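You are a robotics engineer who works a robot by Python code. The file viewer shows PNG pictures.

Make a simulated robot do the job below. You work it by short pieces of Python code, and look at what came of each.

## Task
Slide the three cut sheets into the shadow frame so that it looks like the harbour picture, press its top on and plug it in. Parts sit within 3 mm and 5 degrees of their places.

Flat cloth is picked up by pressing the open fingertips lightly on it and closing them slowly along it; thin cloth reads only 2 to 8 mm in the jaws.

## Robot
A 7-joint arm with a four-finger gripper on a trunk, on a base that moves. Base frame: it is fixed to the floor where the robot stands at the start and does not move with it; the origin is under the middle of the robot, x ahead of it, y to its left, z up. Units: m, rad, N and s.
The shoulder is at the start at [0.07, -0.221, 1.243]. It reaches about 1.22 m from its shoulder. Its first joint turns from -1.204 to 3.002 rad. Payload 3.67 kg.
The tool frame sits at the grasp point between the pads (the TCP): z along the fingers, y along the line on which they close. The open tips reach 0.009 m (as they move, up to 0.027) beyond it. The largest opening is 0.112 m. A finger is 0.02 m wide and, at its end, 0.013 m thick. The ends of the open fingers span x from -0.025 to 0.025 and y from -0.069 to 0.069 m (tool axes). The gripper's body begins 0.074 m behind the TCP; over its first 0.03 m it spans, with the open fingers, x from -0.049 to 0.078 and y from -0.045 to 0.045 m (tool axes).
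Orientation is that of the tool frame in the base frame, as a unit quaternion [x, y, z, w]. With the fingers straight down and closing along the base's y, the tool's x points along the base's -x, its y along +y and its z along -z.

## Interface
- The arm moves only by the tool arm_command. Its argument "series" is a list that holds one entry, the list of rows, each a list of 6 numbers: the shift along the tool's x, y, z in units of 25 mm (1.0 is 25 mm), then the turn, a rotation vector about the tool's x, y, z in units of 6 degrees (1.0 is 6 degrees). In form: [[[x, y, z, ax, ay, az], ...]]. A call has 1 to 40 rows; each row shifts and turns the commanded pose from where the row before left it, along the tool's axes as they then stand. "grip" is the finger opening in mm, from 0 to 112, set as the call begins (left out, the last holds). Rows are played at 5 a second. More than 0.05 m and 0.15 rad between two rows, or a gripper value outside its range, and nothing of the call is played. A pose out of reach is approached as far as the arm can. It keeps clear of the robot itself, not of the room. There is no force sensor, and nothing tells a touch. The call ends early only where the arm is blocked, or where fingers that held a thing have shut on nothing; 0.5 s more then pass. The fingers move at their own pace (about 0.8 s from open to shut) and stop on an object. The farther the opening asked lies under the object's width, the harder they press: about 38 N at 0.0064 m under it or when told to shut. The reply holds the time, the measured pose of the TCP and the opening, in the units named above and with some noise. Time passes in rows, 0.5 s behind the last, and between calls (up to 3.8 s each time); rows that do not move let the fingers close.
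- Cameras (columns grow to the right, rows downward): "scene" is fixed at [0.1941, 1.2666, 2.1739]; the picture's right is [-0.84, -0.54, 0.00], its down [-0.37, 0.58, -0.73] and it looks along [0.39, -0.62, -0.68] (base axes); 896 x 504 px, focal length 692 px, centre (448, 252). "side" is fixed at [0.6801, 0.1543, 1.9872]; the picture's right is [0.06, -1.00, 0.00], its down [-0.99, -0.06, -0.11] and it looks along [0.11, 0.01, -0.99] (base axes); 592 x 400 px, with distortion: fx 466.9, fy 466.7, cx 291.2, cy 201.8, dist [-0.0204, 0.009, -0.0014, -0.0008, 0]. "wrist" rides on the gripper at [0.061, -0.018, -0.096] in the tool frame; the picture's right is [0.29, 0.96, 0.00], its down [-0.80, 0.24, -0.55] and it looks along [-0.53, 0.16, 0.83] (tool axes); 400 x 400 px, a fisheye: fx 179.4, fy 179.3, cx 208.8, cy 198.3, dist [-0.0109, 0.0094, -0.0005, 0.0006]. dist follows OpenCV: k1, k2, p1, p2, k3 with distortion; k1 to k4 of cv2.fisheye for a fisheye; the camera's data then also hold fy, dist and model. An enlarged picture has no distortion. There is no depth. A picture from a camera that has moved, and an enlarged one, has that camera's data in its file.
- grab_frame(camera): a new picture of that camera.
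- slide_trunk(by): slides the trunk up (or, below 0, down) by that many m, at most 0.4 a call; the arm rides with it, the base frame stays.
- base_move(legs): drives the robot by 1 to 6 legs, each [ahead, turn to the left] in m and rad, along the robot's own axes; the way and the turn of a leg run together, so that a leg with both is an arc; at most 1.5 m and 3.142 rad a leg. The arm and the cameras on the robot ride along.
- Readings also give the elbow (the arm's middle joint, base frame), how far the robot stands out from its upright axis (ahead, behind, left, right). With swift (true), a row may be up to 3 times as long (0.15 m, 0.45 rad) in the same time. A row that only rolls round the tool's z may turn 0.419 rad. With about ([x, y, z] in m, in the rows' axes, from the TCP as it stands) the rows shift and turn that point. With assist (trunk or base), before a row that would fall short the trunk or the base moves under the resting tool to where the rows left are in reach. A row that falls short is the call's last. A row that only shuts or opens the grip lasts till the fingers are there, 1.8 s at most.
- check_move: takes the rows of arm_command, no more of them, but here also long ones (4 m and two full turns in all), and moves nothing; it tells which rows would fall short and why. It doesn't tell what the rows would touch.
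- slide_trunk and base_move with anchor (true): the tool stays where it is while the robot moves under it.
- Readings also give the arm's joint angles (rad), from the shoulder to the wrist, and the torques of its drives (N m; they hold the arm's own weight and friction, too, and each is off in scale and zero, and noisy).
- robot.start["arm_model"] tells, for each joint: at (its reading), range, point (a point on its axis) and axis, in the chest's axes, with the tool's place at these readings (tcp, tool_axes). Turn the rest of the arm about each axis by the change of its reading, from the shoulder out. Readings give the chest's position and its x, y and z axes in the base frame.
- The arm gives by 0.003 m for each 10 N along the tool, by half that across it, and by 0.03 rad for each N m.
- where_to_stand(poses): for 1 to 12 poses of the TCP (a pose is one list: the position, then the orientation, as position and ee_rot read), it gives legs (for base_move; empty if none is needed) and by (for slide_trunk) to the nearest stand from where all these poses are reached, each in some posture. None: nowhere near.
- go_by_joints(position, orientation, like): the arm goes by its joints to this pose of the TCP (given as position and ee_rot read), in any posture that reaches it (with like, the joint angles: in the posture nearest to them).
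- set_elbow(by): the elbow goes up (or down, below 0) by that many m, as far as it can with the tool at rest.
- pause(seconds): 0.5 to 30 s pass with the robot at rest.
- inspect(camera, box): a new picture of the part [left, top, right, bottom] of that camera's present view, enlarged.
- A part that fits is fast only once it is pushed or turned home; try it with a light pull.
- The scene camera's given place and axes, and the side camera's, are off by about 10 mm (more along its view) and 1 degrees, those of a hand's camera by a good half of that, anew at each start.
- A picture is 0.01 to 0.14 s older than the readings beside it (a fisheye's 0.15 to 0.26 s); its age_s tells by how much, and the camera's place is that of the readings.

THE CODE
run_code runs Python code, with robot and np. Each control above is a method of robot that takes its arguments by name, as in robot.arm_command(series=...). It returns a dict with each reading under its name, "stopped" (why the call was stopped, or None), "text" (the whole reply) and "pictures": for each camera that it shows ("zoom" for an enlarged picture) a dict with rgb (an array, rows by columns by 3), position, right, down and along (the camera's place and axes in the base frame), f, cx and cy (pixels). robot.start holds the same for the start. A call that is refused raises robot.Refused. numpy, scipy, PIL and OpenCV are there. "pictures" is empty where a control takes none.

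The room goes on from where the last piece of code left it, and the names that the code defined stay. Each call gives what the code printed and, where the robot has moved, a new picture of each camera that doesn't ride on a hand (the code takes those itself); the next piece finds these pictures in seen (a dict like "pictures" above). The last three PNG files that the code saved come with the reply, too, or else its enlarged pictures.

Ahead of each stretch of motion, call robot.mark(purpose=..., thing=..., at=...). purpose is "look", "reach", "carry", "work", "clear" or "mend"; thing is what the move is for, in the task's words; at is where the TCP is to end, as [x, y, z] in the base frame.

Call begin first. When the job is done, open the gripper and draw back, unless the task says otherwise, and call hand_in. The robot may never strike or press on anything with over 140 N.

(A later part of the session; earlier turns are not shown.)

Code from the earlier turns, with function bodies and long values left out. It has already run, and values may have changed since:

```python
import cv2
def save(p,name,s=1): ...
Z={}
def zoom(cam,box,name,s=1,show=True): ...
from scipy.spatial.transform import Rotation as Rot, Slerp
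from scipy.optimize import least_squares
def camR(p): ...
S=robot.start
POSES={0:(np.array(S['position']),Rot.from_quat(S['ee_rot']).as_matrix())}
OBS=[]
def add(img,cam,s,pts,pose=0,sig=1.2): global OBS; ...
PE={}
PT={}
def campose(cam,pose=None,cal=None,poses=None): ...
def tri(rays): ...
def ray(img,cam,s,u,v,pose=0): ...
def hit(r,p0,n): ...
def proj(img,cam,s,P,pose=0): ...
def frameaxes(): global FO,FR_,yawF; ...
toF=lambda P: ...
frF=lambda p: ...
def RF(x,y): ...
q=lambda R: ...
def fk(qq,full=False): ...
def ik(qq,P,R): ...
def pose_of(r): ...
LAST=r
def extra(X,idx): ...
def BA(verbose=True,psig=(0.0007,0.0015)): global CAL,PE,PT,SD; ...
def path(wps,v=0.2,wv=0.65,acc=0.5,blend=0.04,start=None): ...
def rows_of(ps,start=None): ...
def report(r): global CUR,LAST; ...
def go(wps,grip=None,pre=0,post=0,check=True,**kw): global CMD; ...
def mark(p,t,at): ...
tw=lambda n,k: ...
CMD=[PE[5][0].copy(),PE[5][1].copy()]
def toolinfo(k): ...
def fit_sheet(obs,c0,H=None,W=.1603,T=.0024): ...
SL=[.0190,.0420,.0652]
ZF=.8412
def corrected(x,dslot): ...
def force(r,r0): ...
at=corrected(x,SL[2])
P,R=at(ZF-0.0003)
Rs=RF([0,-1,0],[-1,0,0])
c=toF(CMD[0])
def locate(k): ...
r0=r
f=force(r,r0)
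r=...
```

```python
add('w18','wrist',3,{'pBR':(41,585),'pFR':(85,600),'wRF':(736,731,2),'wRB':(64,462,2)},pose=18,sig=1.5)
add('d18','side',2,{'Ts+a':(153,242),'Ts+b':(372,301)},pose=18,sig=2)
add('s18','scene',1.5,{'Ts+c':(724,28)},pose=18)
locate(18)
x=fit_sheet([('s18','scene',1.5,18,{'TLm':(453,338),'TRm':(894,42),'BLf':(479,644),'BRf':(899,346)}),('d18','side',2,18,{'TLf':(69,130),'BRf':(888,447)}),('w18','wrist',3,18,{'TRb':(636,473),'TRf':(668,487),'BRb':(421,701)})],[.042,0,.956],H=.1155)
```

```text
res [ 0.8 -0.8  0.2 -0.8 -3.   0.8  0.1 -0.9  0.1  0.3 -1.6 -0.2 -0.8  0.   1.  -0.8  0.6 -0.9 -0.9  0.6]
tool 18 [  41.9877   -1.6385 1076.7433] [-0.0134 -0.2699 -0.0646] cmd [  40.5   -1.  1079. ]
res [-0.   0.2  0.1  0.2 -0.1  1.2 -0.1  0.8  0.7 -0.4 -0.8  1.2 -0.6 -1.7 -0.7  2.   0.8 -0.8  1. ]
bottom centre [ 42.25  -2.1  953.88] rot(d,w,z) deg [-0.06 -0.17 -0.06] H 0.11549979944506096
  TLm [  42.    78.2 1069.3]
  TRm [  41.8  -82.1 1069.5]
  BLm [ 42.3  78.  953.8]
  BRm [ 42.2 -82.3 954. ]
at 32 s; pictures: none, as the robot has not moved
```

```python
x[1]-=.0002
at=corrected(x,SL[1]+.0002);r0=LAST
r=go([at(.950)+(.015,),at(.930)+(.025,)],blend=0.001,acc=.15,check=False)
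f=force(r,r0);print('push',f)
if r['stopped'] is None and f[2]>-5:
    r=go([at(ZF+.012),at(ZF+.002)+(.02,)],v=.05,acc=.15,blend=0,check=False);print('push',force(r,r0))
zoom('scene',[340,243,500,345],'s20',1.5)
zoom('wrist',[200,40,290,130],'w20',2)
```

```text
7 rows
pose 19 t 34.2 stopped None gap 0.0021
 cmd [  40.8    1.2 1055.1] meas [  42.4    1.1 1055.2] viaCam [  38.9   -1.1 1054.8] rot err deg [-0.06 -0.17 -0.03] [-0.04 -0.38 -0.02]
 q [2.335, 0.236, 0.499, 1.737, -0.709, -0.848, -0.147] tau [40.65, 0.03, 9.28, -12.02, 0.16, -0.07, -0.33] chest [0.1726, 0.042, 1.2426]
push [ 1.0075 -0.5087 -0.4237]
12 rows
pose 20 t 37.1 stopped None gap 0.0021
 cmd [ 40.8   1.2 968.3] meas [ 41.1   1.3 968.1] viaCam [ 39.2  -1.2 968.2] rot err deg [-0.06 -0.17 -0.03] [-0.03 -0.38 -0.16]
 q [2.224, 0.202, 0.461, 1.731, -0.768, -0.73, -0.106] tau [42.86, -0.96, 9.57, -10.38, 0.31, 0.11, -0.32] chest [0.1726, 0.042, 1.2434]
push [-2.0295 -3.0291  3.5494]
s20 3421.1 586.4 44.5 (504, 896, 3)
w20 414.5 68.7 566.2 (400, 400, 3)
at 37 s; pictures: scene, side, s20.png, w20.png
```

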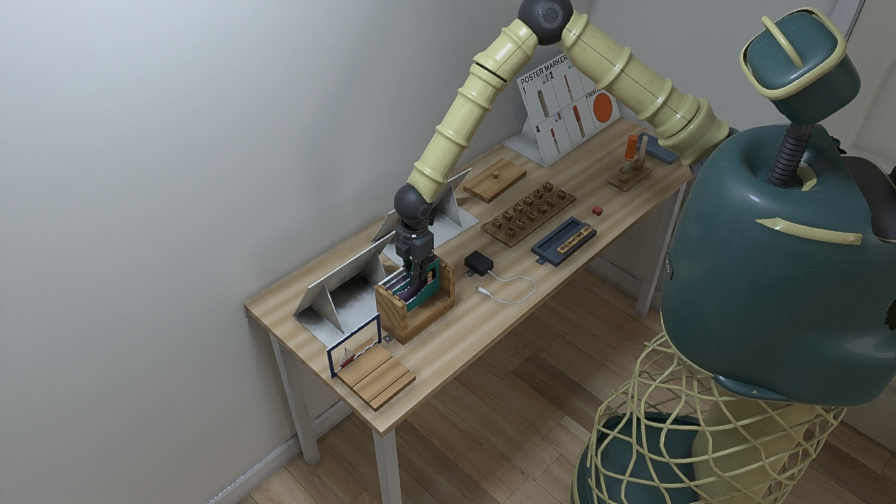

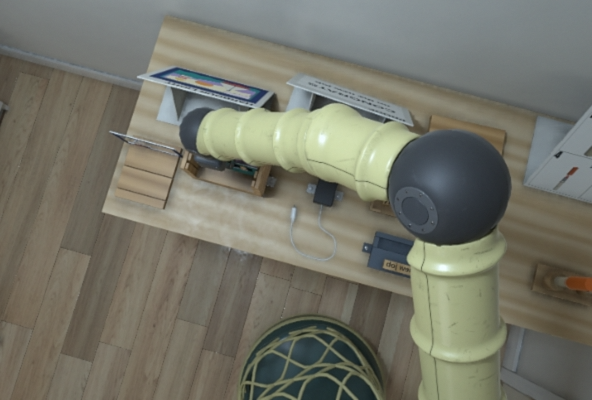

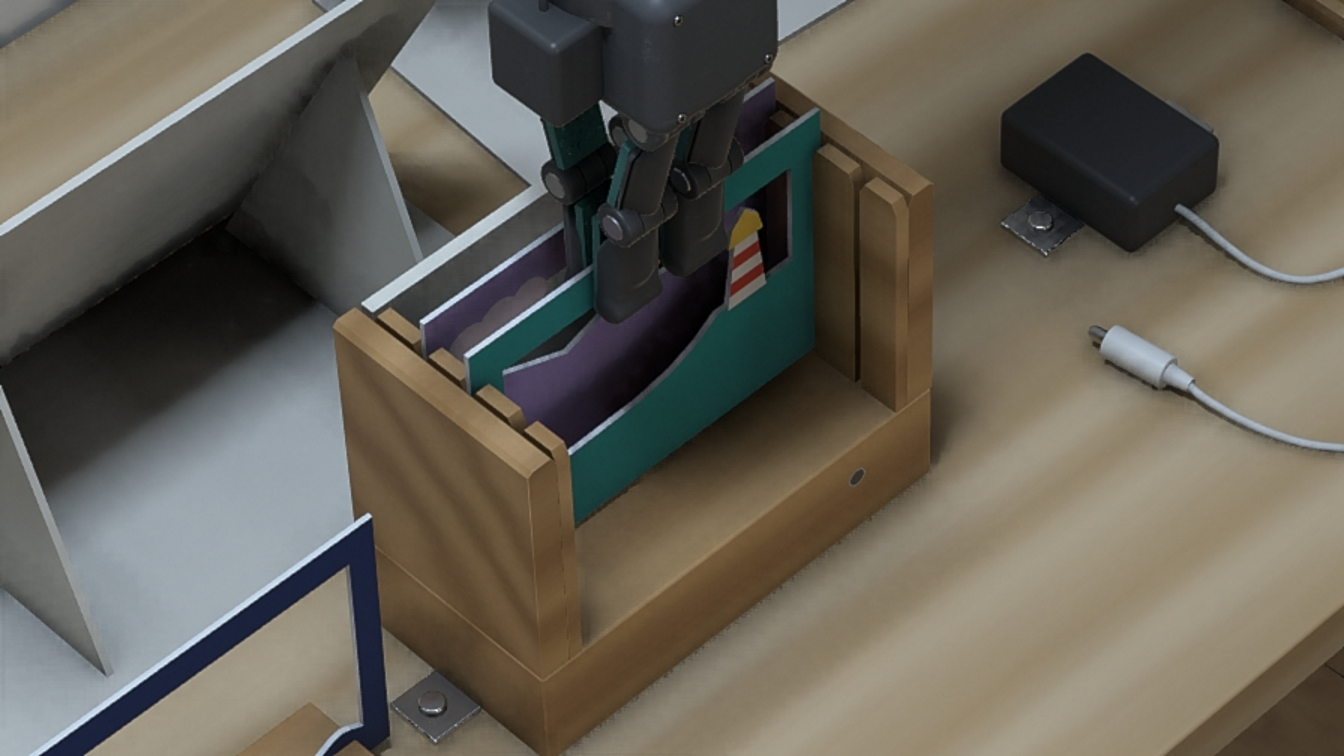

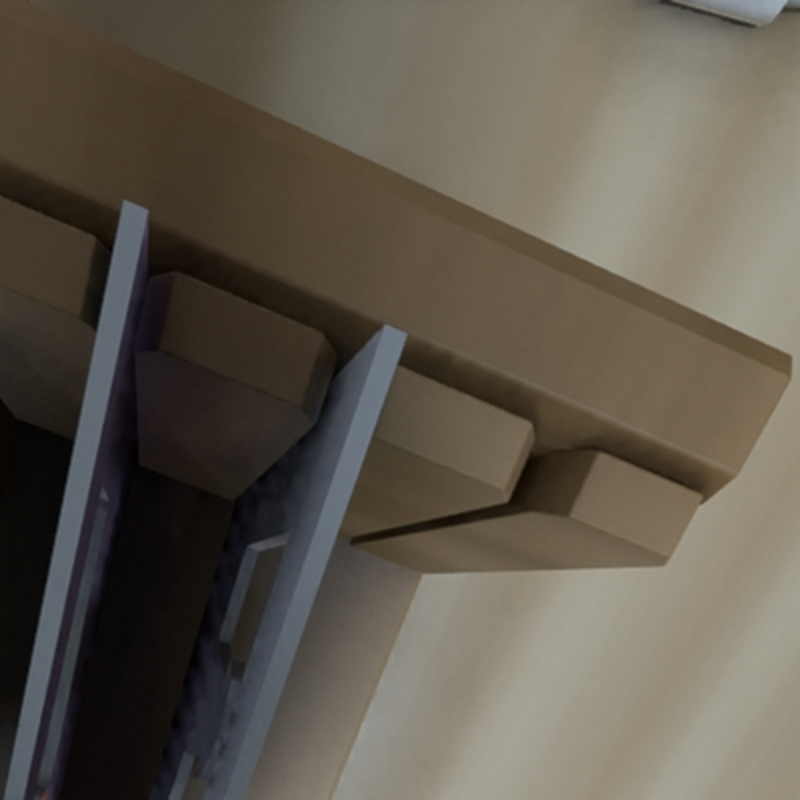

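```python
r=go([at(ZF)],v=.015,check=False);print('push',force(r,r0))
c=toF(CMD[0])
mark('clear','teal sheet',frF([c[0],c[1],1.015]))
r=go([],grip=13,post=1)
mark('reach','navy sheet',frF([.0445,.2057,.9275]))
r=go([(frF([c[0],c[1],1.02]),Rs,.12),(frF([.0432,.2057,1.02]),Rs),(frF([.0432,.2057,.956]),Rs,.12)],blend=[.025,.035],check=True,acc=.4)
zoom('wrist',[145,30,315,200],'w23',3)
zoom('scene',[280,278,440,388],'s23',1.5)
```

```text
1 rows
pose 21 t 37.8 stopped None gap 0.0021
 cmd [ 40.8   1.2 966.3] meas [ 41.3   1.4 965.8] viaCam [ 38.6  -1.6 966.7] rot err deg [-0.04 -0.33 -0.03] [ 0.07 -0.48 -0.06]
 q [2.224, 0.201, 0.459, 1.735, -0.77, -0.726, -0.105] tau [42.42, -0.5, 9.62, -9.85, 0.42, -0.37, -0.31] chest [0.1727, 0.0421, 1.2433]
push [-2.5955 -4.1029  3.6463]
1 rows
pose 22 t 38.6 stopped None gap 0.0128
 cmd [ 40.8   1.2 966.3] meas [ 39.6   0.7 966.3] viaCam [ 38.5  -1.6 966.9] rot err deg [-0.04 -0.33 -0.03] [-0.01 -0.45 -0.02]
 q [2.222, 0.201, 0.461, 1.733, -0.77, -0.726, -0.105] tau [43.46, 0.24, 8.98, -10.11, 0.16, -0.22, -0.31] chest [0.1723, 0.0421, 1.2433]
check: every row is in reach
12 rows
pose 23 t 41.5 stopped None gap 0.0128
 cmd [ 43.2 205.7 956. ] meas [ 40.5 205.6 954.5] viaCam [ 38.7 204.1 954. ] rot err deg [ 0.02 -0.16  0.03] [ 0.14 -0.22 -0.02]
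 q [1.977, -0.035, 0.592, 1.18, -0.653, -0.972, -0.18] tau [51.3, 5.68, 8.64, -13.15, 0.16, -0.18, -0.3] chest [0.1722, 0.0423, 1.2433]
w23 234.2 139.9 397.3 (400, 400, 3)
s23 3172.3 851.2 -119.1 (504, 896, 3)
at 41 s; pictures: scene, side, w23.png, s23.png
```

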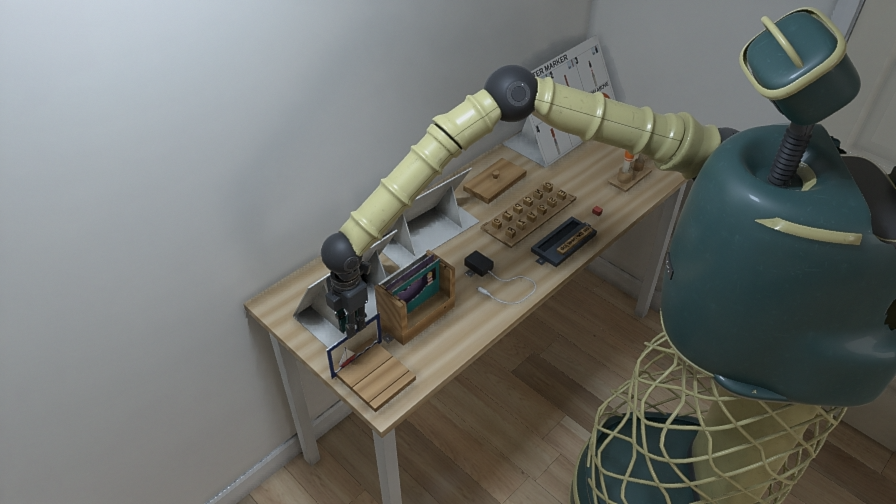

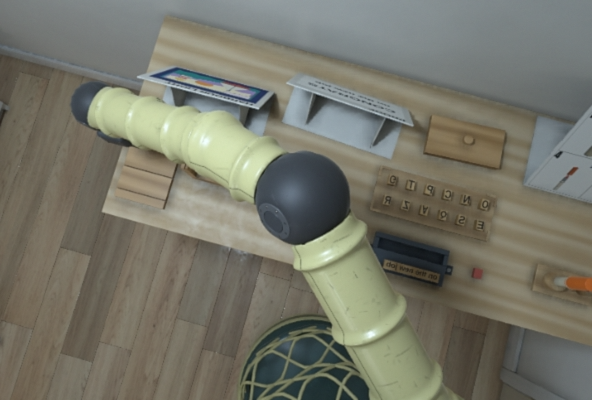

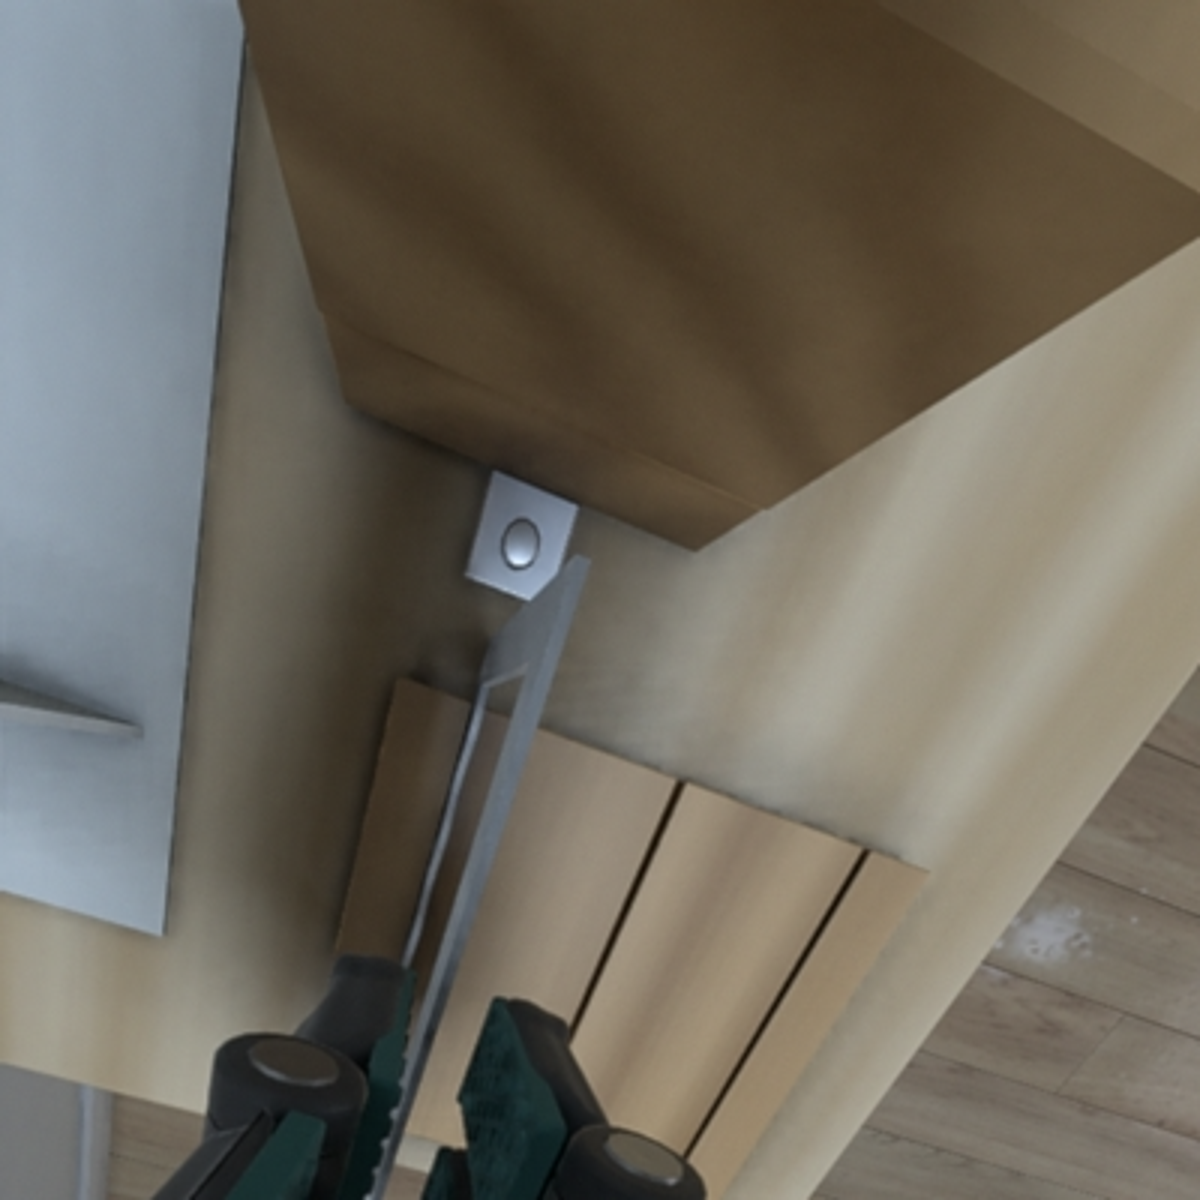

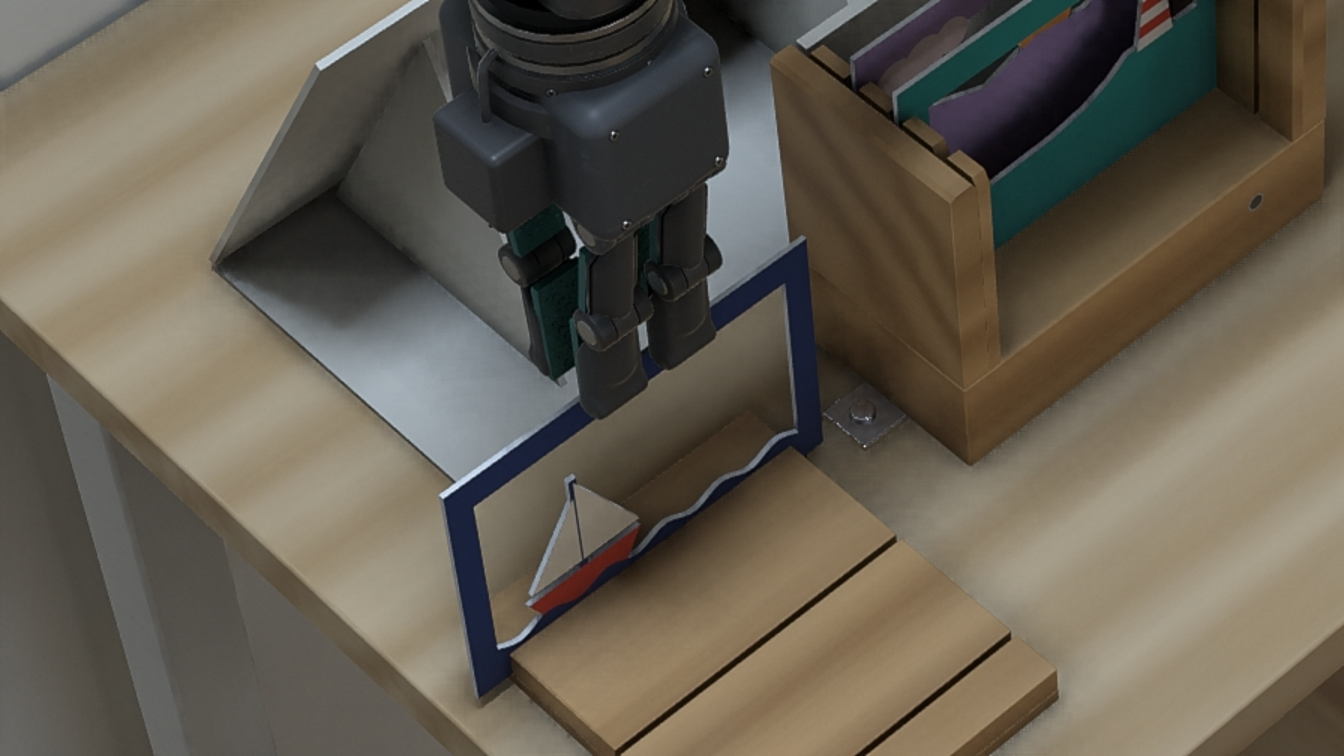

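```python
add('w23','wrist',3,{'nR':(583,557),'scrL':(520,543),'bFL':(696,552,2),'sFL':(768,511,2),'rkFR':(931,872,2),'rkBR':(398,678,2)},pose=23,sig=1.5)
add('s23','scene',1.5,{'Ts+a':(614,135.5),'Ts+b':(707.5,71),'Ts+c':(626.5,225),'Ts+d':(718.5,161)},pose=23)
locate(23)
for uv in [(683,783),(573,1025),(867,851),(692,1150)]: print(toF(hit(ray('w23','wrist',3,*uv,23),PT['rkFR'],[0,0,1]))*1000)
print(toF(PT['rkFR']),toF(PT['rkBR']))
print('navy BR',toF(tri([ray('w23','wrist',3,490,644,23),ray('s23','scene',1.5,820,437)]))*1000)
```

```text
res [ 1.5  0.8 -1.   0.5 -0.3 -0.5  0.2  0.4  0.6  0.9  1.4  0.2 -1.2 -0.6 -2.3 -0.3  0.5 -1.3  0.   0.   0.2  0.5  0.1  0.2 -0.2  0.3]
tool 23 [ 41.766  206.6757 953.4639] [ 0.0674 -0.1725 -0.0158] cmd [ 43.2 205.7 956. ]
[-16.2773 141.2483 813.817 ]
[-15.0426 215.2667 813.817 ]
[-76.434  141.2903 813.817 ]
[-77.0857 247.1372 813.817 ]
[-0.0968  0.1409  0.8138] [0.0669 0.1407 0.8138]
navy BR [ 45.5124 126.3047 804.6765]
at 41 s; pictures: none, as the robot has not moved
```

```python
g=np.array([.0458,.205,0])
r=go([(frF(g+[0,0,.9282]),Rs)],v=.06,acc=.25,check=False);r0=r
r=go([],grip=0,post=2)
print(force(r,r0))
mark('carry','navy sheet',frF([SL[0],0,.966]))
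r=go([(frF(g+[0,0,.934]),Rs)],v=0.015,check=False);f=force(r,r0);print(f)
if r['stopped'] is None and r['finger_gap']>.001 and f[2]<5:
    r=go([(frF(g+[0,0,.947]),Rs,.025),(frF(g+[0,0,1.112]),Rs),(frF([SL[0]-.0012,0,1.112]),Rs),(frF([SL[0]-.0012,0,1.080]),Rs,.06)],blend=[0,.025,.015],v=.18,acc=0.35,post=1)
    zoom('wrist',[185,36,280,131],'w27',3)
    zoom('scene',[345,225,495,310],'s27',1.5)
    zoom('side',[169,130,284,208],'d27',2)
```

```text
4 rows
pose 24 t 42.7 stopped None gap 0.0128
 cmd [ 45.8 205.  928.2] meas [ 45.3 203.4 926.9] viaCam [ 43.4 202.7 927.9] rot err deg [ 0.02 -0.16  0.03] [ 0.15 -0.29  0.02]
 q [1.944, -0.04, 0.576, 1.164, -0.656, -0.949, -0.185] tau [51.35, 4.88, 8.81, -12.5, 0.19, -0.13, -0.26] chest [0.1725, 0.0422, 1.2433]
2 rows
pose 25 t 43.4 stopped None gap 0.0021
 cmd [ 45.8 205.  928.2] meas [ 45.3 203.4 926.6] viaCam [ 43.3 202.5 926.3] rot err deg [0.07 0.09 0.03] [ 0.05 -0.08 -0.03]
 q [1.943, -0.04, 0.578, 1.164, -0.656, -0.949, -0.187] tau [51.3, 5.32, 8.59, -13.78, 0.18, -0.26, -0.36] chest [0.1725, 0.0423, 1.2433]
[ 1.636   1.553  -0.7097]
3 rows
pose 26 t 44.4 stopped None gap 0.0021
 cmd [ 45.8 205.  934. ] meas [ 44.3 204.3 934.7] viaCam [ 42.7 203.1 933.8] rot err deg [0.16 0.02 0.03] [ 0.09 -0.22  0.04]
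 q [1.951, -0.04, 0.579, 1.164, -0.651, -0.956, -0.188] tau [50.58, 5.03, 8.59, -13.46, 0.12, -0.33, -0.36] chest [0.1724, 0.0422, 1.2433]
[ 1.3842  1.6512 -1.4918]
check: every row is in reach
19 rows
pose 27 t 48.7 stopped None gap 0.0021
 cmd [  17.8   -0.  1080. ] meas [  17.9   -1.3 1077.8] viaCam [  15.7   -3.6 1078.8] rot err deg [0.   0.   0.03] [ 0.22 -0.16  0.05]
 q [2.377, 0.241, 0.527, 1.777, -0.71, -0.867, -0.112] tau [40.71, -0.82, 9.87, -11.95, 0.14, -0.17, -0.29] chest [0.1726, 0.042, 1.2433]
w27 400.9 115.1 559.1 (400, 400, 3)
s27 4105.3 614.0 160.1 (504, 896, 3)
d27 2387.3 627.0 367.0 (399, 592, 3)
at 49 s; pictures: scene, side, w27.png, s27.png, d27.png
```

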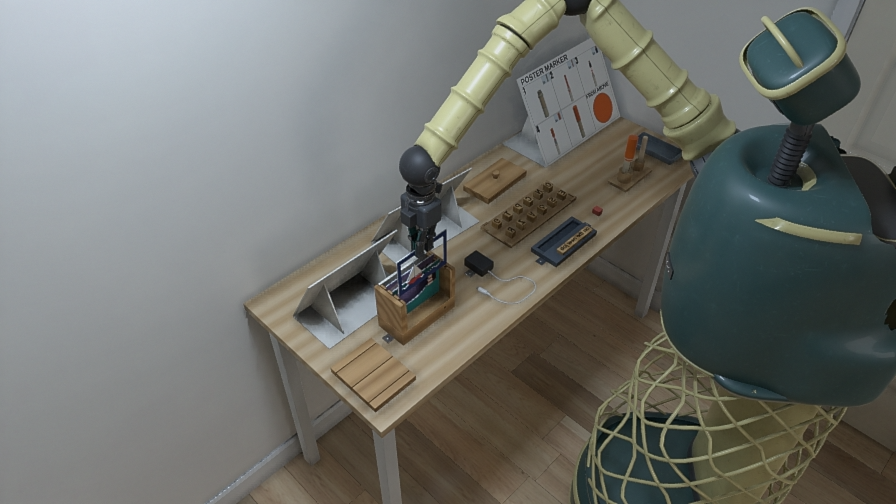

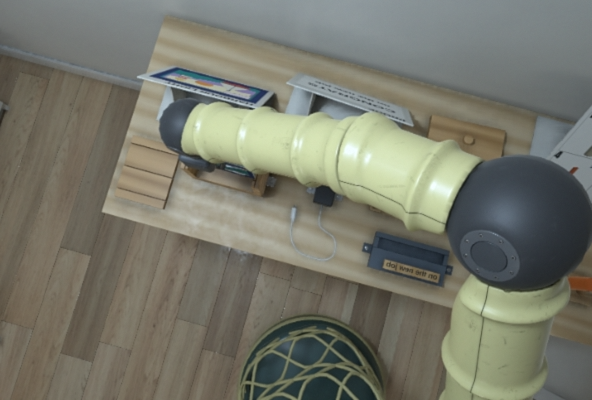

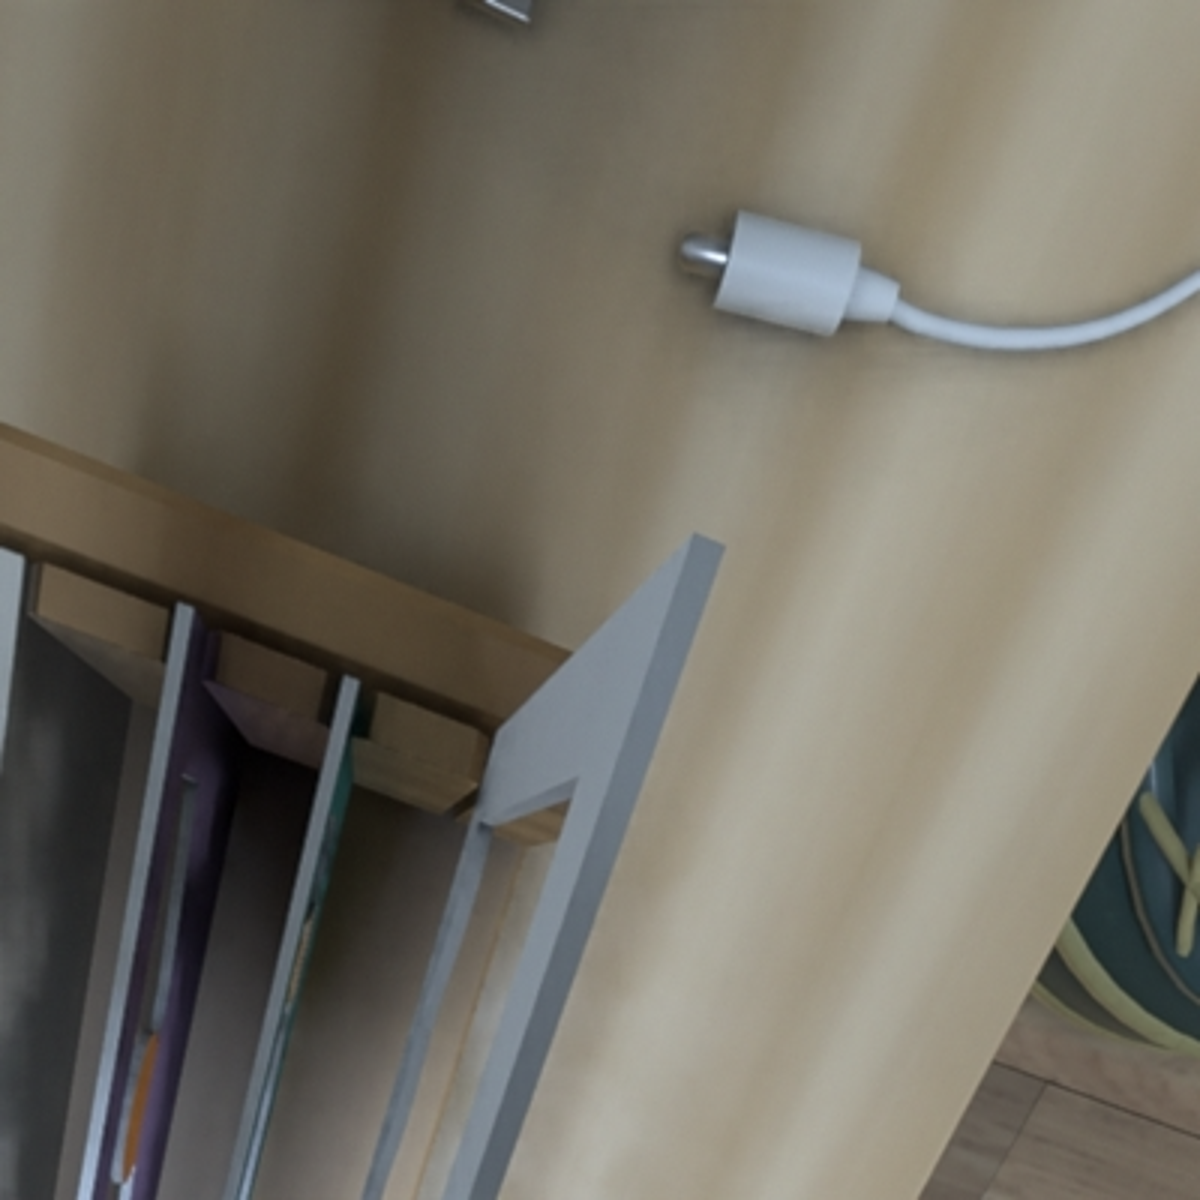

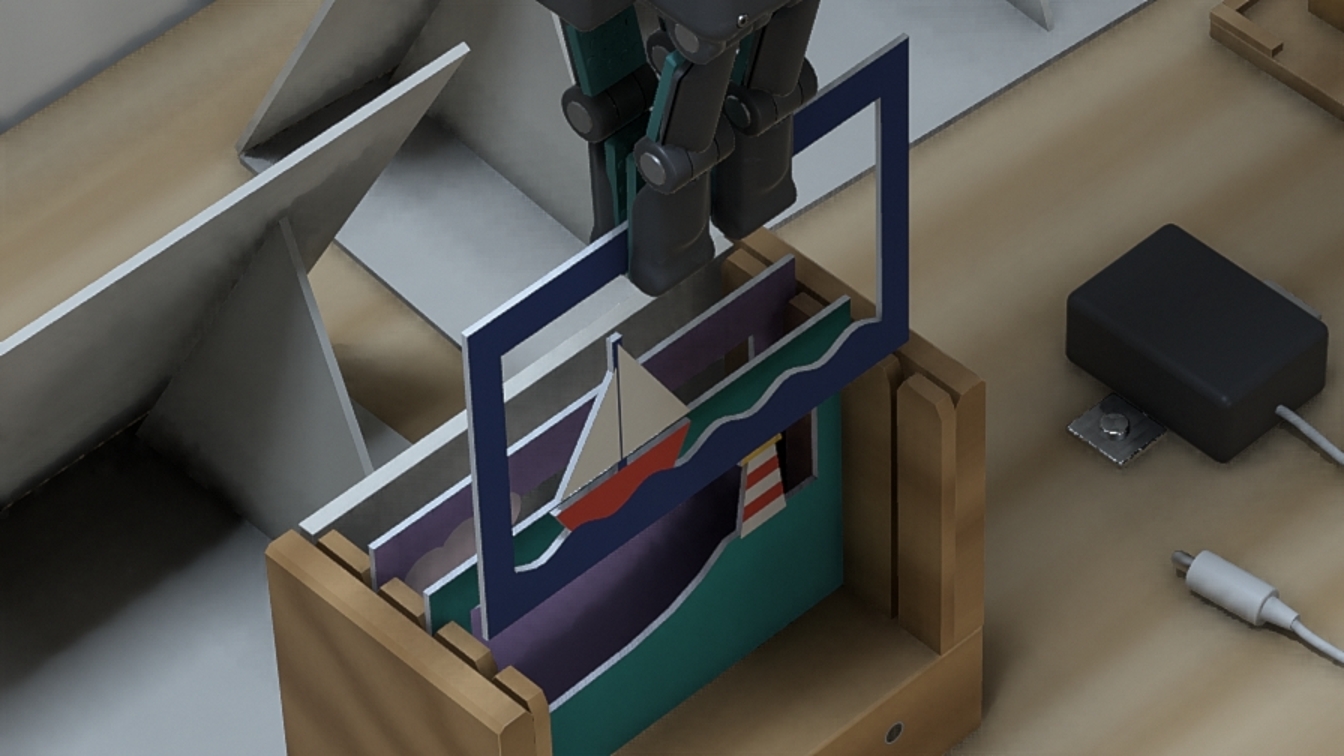

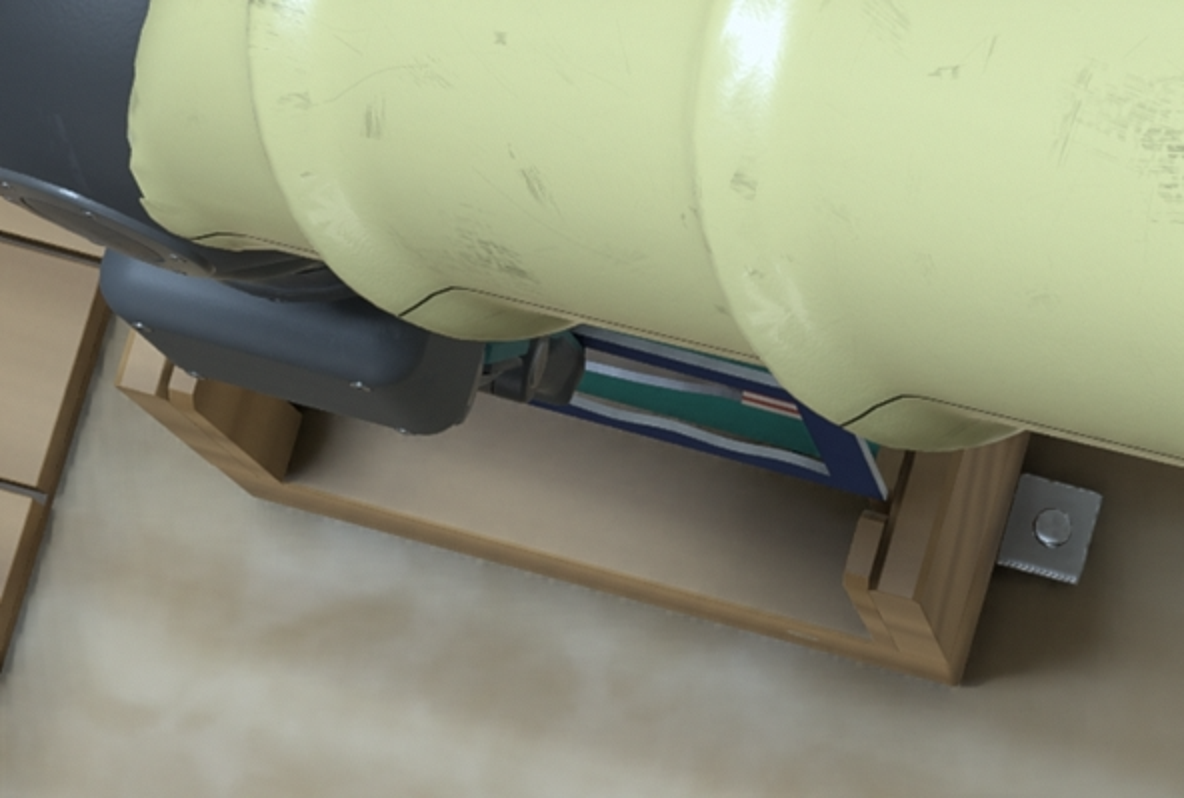

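```python
add('w27','wrist',3,{'pFR':(25,556)},pose=27,sig=1.5)
add('d27','side',2,{'Ts+a':(140,328),'Ts+b':(360,386)},pose=27,sig=2)
add('s27','scene',1.5,{'Ts+c':(742.5,20)},pose=27)
locate(27)
x=fit_sheet([('s27','scene',1.5,27,{'TLm':(465,335),'TRm':(905,36),'BLf':(490,641),'BRf':(909,340)}),('d27','side',2,27,{'BRf':(884,501)}),('w27','wrist',3,27,{'TRb':(696,532),'TRf':(726,546),'BRb':(497,731)})],[.019,0,.956],H=.1155)
print('teal TR',toF(tri([ray('s27','scene',1.5,847,297),ray('w27','wrist',3,351,678,27)]))*1000)
print('purple TR',toF(tri([ray('s27','scene',1.5,792,256),ray('w27','wrist',3,186,605,27)]))*1000)
```

```text
res [ 0.9  0.2  1.6  0.3 -2.4  1.2 -1.3  0.3  0.1 -1.   0.1 -0.7 -0.4  0.5]
tool 27 [  18.7538   -0.9765 1079.4383] [ 0.0648 -0.197   0.127 ] cmd [  17.8   -0.  1080. ]
res [-0.  -0.7  0.8  0.4 -1.2 -0.8  1.1 -0.2  0.2  0.1 -0.1 -1.6 -0.7  1.9  0.3 -0.   0.3]
bottom centre [ 19.07  -0.31 956.11] rot(d,w,z) deg [-0.07 -0.16  0.05] H 0.11549971669561902
  TLm [  18.7   80.  1071.5]
  TRm [  18.8  -80.3 1071.7]
  BLm [ 19.   79.8 956. ]
  BRm [ 19.1 -80.5 956.2]
teal TR [ 41.5665 -79.8332 957.4321]
purple TR [ 64.7122 -80.7419 957.1699]
at 49 s; pictures: none, as the robot has not moved
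```

```python
x[1]+=.0003
at=corrected(x,SL[0]+.0002);r0=LAST
r=go([at(.950)+(.02,),at(.930)+(.025,)],blend=0.001,acc=.15,check=False)
f=force(r,r0);print('push',f)
if r['stopped'] is None and f[2]>-5:
    r=go([at(ZF+.012),at(ZF+.0005)+(.02,)],v=.05,acc=.15,blend=0,check=False);print('push',force(r,r0))
zoom('scene',[340,243,500,345],'s29',1.5)
zoom('wrist',[185,36,280,131],'w29',2)
zoom('scene',[465,160,535,200],'knob_scene',1.5)
```

```text
7 rows
pose 28 t 50.5 stopped None gap 0.0021
 cmd [  18.3   -0.1 1053.9] meas [  16.4   -1.1 1052.4] viaCam [  16.8   -4.2 1052. ] rot err deg [-0.05 -0.32  0.07] [-0.07 -0.42 -0.03]
 q [2.346, 0.223, 0.508, 1.78, -0.723, -0.824, -0.103] tau [40.22, 0.35, 9.85, -11.85, 0.3, -0.31, -0.32] chest [0.1724, 0.0421, 1.2433]
push [ 0.3698 -0.7474 -0.1753]
13 rows
pose 29 t 53.3 stopped None gap 0.0021
 cmd [ 18.3  -0.1 965.6] meas [ 18.1   0.7 967.3] viaCam [ 15.8  -1.7 966.2] rot err deg [ 0.24  0.04 -0.09] [ 0.1  -0.24 -0.02]
 q [2.239, 0.183, 0.464, 1.773, -0.77, -0.702, -0.07] tau [40.44, -0.04, 9.73, -8.89, 0.53, 0.22, -0.29] chest [0.1724, 0.0421, 1.243]
push [-3.0135 -4.0989  1.5357]
s29 3421.1 586.4 44.5 (504, 896, 3)
w29 400.9 115.1 559.1 (400, 400, 3)
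knob_scene 8723.8 -207.2 1159.2 (504, 896, 3)
at 53 s; pictures: scene, side, s29.png, w29.png, knob_scene.png
```

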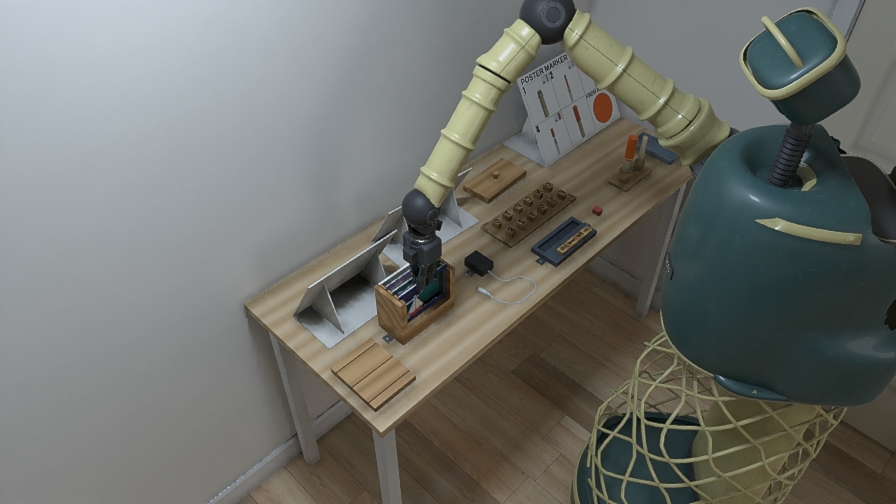

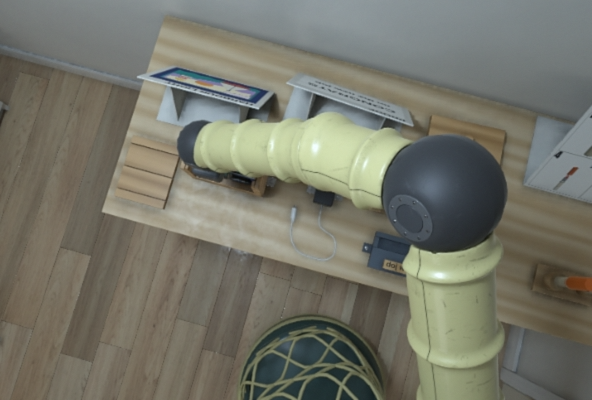

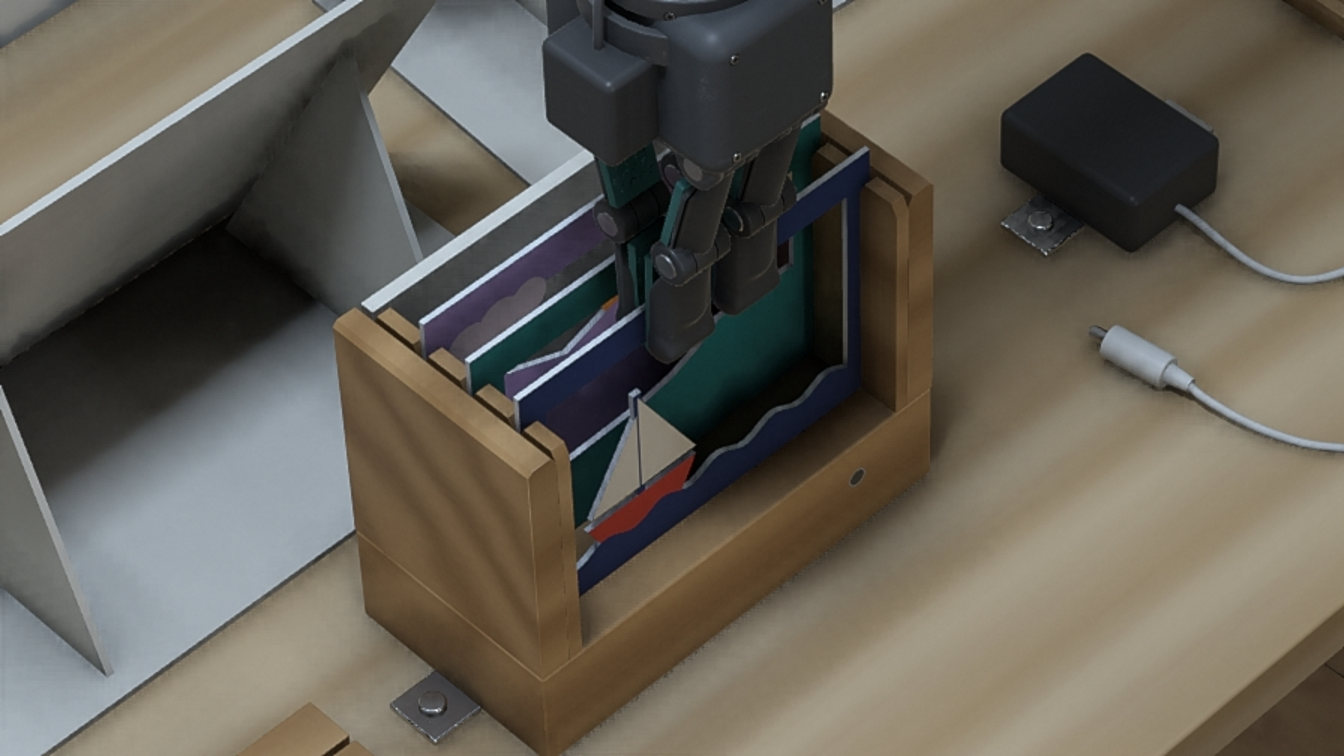

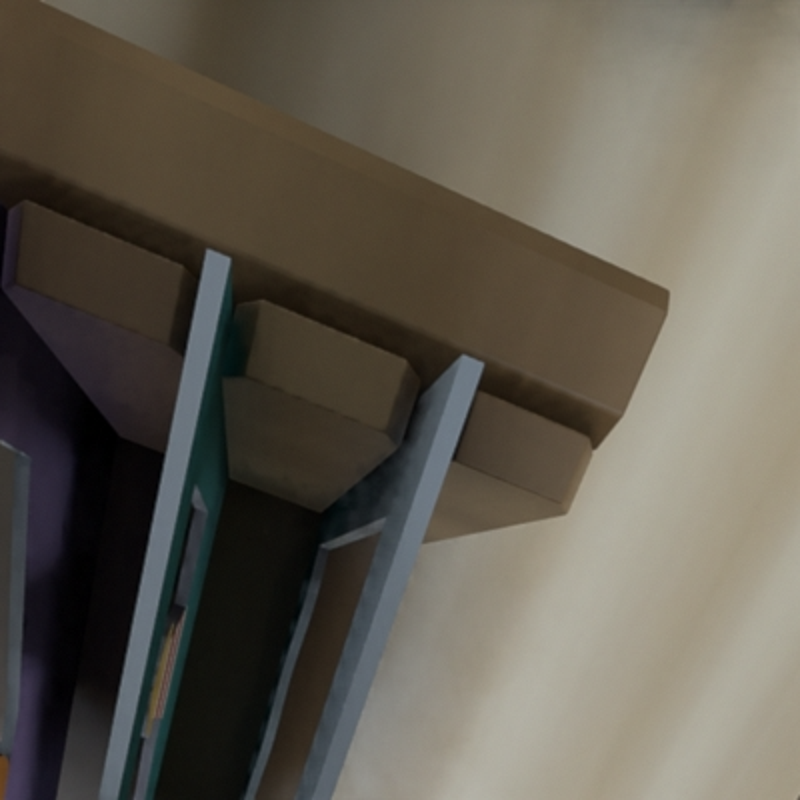

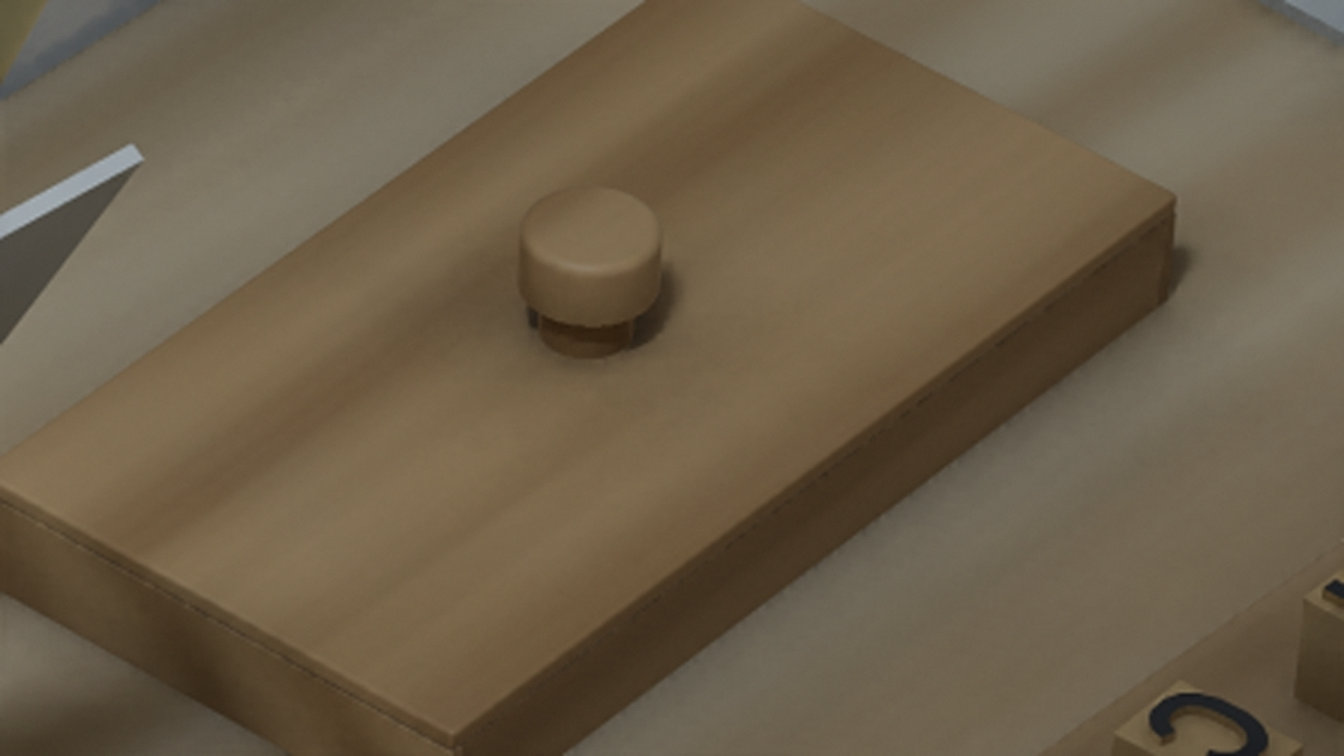

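```python
Z['S0']=S['pictures']['scene'];Z['D0']=S['pictures']['side']
print('card2 TR',toF(tri([ray('top_scene','scene',1.5,464,254),ray('D0','side',1,413,126)])))
print('card2 TL',toF(tri([ray('S0','scene',1,387,213),ray('a','side',1,522,78)])))
print('poster base corner',toF(hit(ray('top_scene','scene',1.5,738,38),[0,0,.8],[0,0,1])),toF(hit(ray('top_scene','scene',1.5,1130,248),[0,0,.8],[0,0,1])))
print('poster TL (guess)',[toF(hit(ray('S0','scene',1,517,79),[0,0,z],[0,0,1])) for z in (1.0,1.05,1.1)])
for n in ['lBL','lBR','lFL','lFR','lFLb','knob']: print(n,toF(PT[n])*1000)
dl=toF(PT['lBL'])-toF(PT['lBR'])+toF(PT['lFL'])-toF(PT['lFR']);yawL=np.arctan2(-dl[0],dl[1]);print(np.degrees(yawL),np.linalg.norm(dl)/2,np.linalg.norm(PT['lBL']-PT['lFL']))
print('back edge',toF(hit(ray('D0','side',1,400,72),[0,0,.8],[0,0,1])))
Rl=Rot.from_euler('z',yawL).as_matrix()@Rs
K=toF((PT['lBL']+PT['lBR']+PT['lFL']+PT['lFR'])/4);print(K)
c=toF(CMD[0])
cc=go([(frF([c[0],c[1],1.04]),Rs,.12),(frF([.10,-.48,1.02]),Rl),(frF([K[0],K[1],.97]),Rl),(frF([K[0],K[1],.89]),Rl,.12)],blend=[.03,.12,.05],check='only')
```

```text
card2 TR [ 0.223  -0.3908  0.976 ]
card2 TL [ 0.2472 -0.0905  0.9757]
poster base corner [ 0.397  -0.7356  0.8   ] [ 0.2075 -0.7371  0.8   ]
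poster TL (guess) [array([ 0.4268, -0.8261,  1.    ]), array([ 0.373 , -0.7576,  1.05  ]), array([ 0.3192, -0.6892,  1.1   ])]
lBL [ 321.5215 -462.9788  818.4894]
lBR [ 330.2936 -656.379   818.5003]
lFL [ 219.682  -467.4602  818.4967]
lFR [ 228.4554 -661.0746  818.4991]
lFLb [ 219.1119 -466.6992  798.1666]
knob [ 274.8419 -562.0473  840.1041]
2.5957626608002355 0.19370606853172084 0.10193799864762443
back edge [ 0.4185 -0.3563  0.8   ]
[ 0.275  -0.562   0.8185]
check: every row is in reach
at 53 s; pictures: scene, side
```

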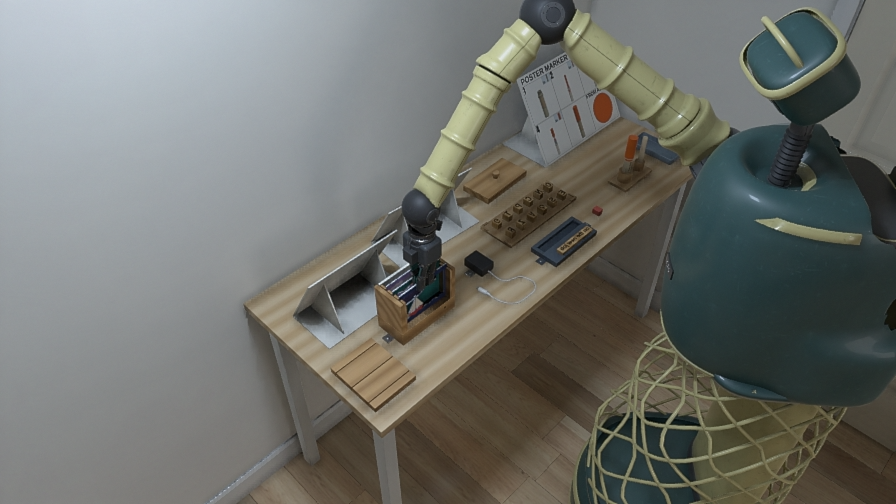

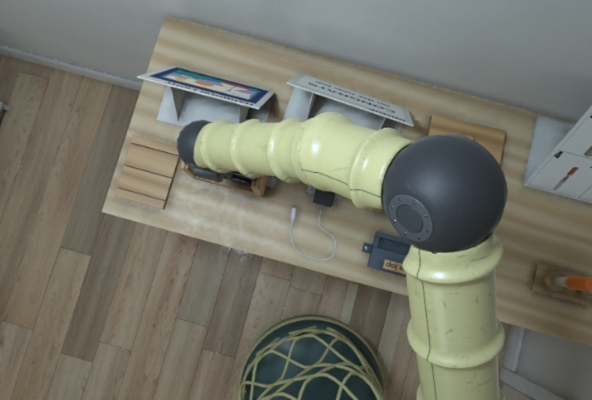

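```python
mark('clear','navy sheet',frF([c[0],c[1],1.005]))
r=go([],grip=13,post=1)
r=go([(frF([c[0],c[1],1.003]),Rs)],v=.12,check=False)
mark('reach','top of the frame',frF([K[0],K[1],.849]))
r=go([(frF([c[0]+.03,-.08,1.04]),Rs),(frF([K[0]-.02,K[1]+.01,1.045]),Rl),(frF([K[0],K[1],.93]),Rl),(frF([K[0],K[1],.885]),Rl,.12)],blend=[.05,.07,.02],grip=44,v=.22,acc=.4)
zoom('scene',[425,120,585,215],'s32',1.5)
zoom('side',[405,85,535,175],'d32',2)
save(Z['wfull'],'w.png',2)
```

```text
1 rows
pose 30 t 53.9 stopped None gap 0.0126
 cmd [ 18.3  -0.1 965.6] meas [ 16.8  -0.  964.3] viaCam [ 14.5  -1.3 965.6] rot err deg [0.24 0.04 0.07] [ 0.16 -0.13  0.06]
 q [2.238, 0.182, 0.463, 1.777, -0.771, -0.7, -0.066] tau [41.84, 1.32, 9.02, -10.19, 0.26, -0.17, -0.35] chest [0.1725, 0.0421, 1.2429]
3 rows
pose 31 t 54.9 stopped None gap 0.0126
 cmd [  18.3   -0.1 1003. ] meas [  19.3    0.3 1002.8] viaCam [  17.8   -1.4 1002.7] rot err deg [ 0.39  0.12 -0.13] [ 0.24 -0.02  0.08]
 q [2.286, 0.199, 0.48, 1.778, -0.742, -0.75, -0.089] tau [41.06, 0.12, 9.25, -10.74, 0.28, -0.3, -0.34] chest [0.1725, 0.0421, 1.2429]
check: every row is in reach
21 rows
pose 32 t 60.2 stopped None gap 0.0442
 cmd [ 275. -562.  885.] meas [ 273.  -560.1  884.4] viaCam [ 270.6 -562.2  884.7] rot err deg [ 0.16  0.02 -0.53] [ 0.13  0.06 -0.31]
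 q [2.569, 0.981, -0.23, 1.763, -1.033, -0.702, -0.864] tau [24.87, -32.26, 10.89, -7.55, 0.23, -0.19, -0.27] chest [0.1723, 0.0416, 1.243]
s32 3673.2 145.6 700.3 (504, 896, 3)
d32 2056.9 -495.8 516.9 (399, 592, 3)
at 60 s; pictures: scene, side, s32.png, d32.png, w.png
```

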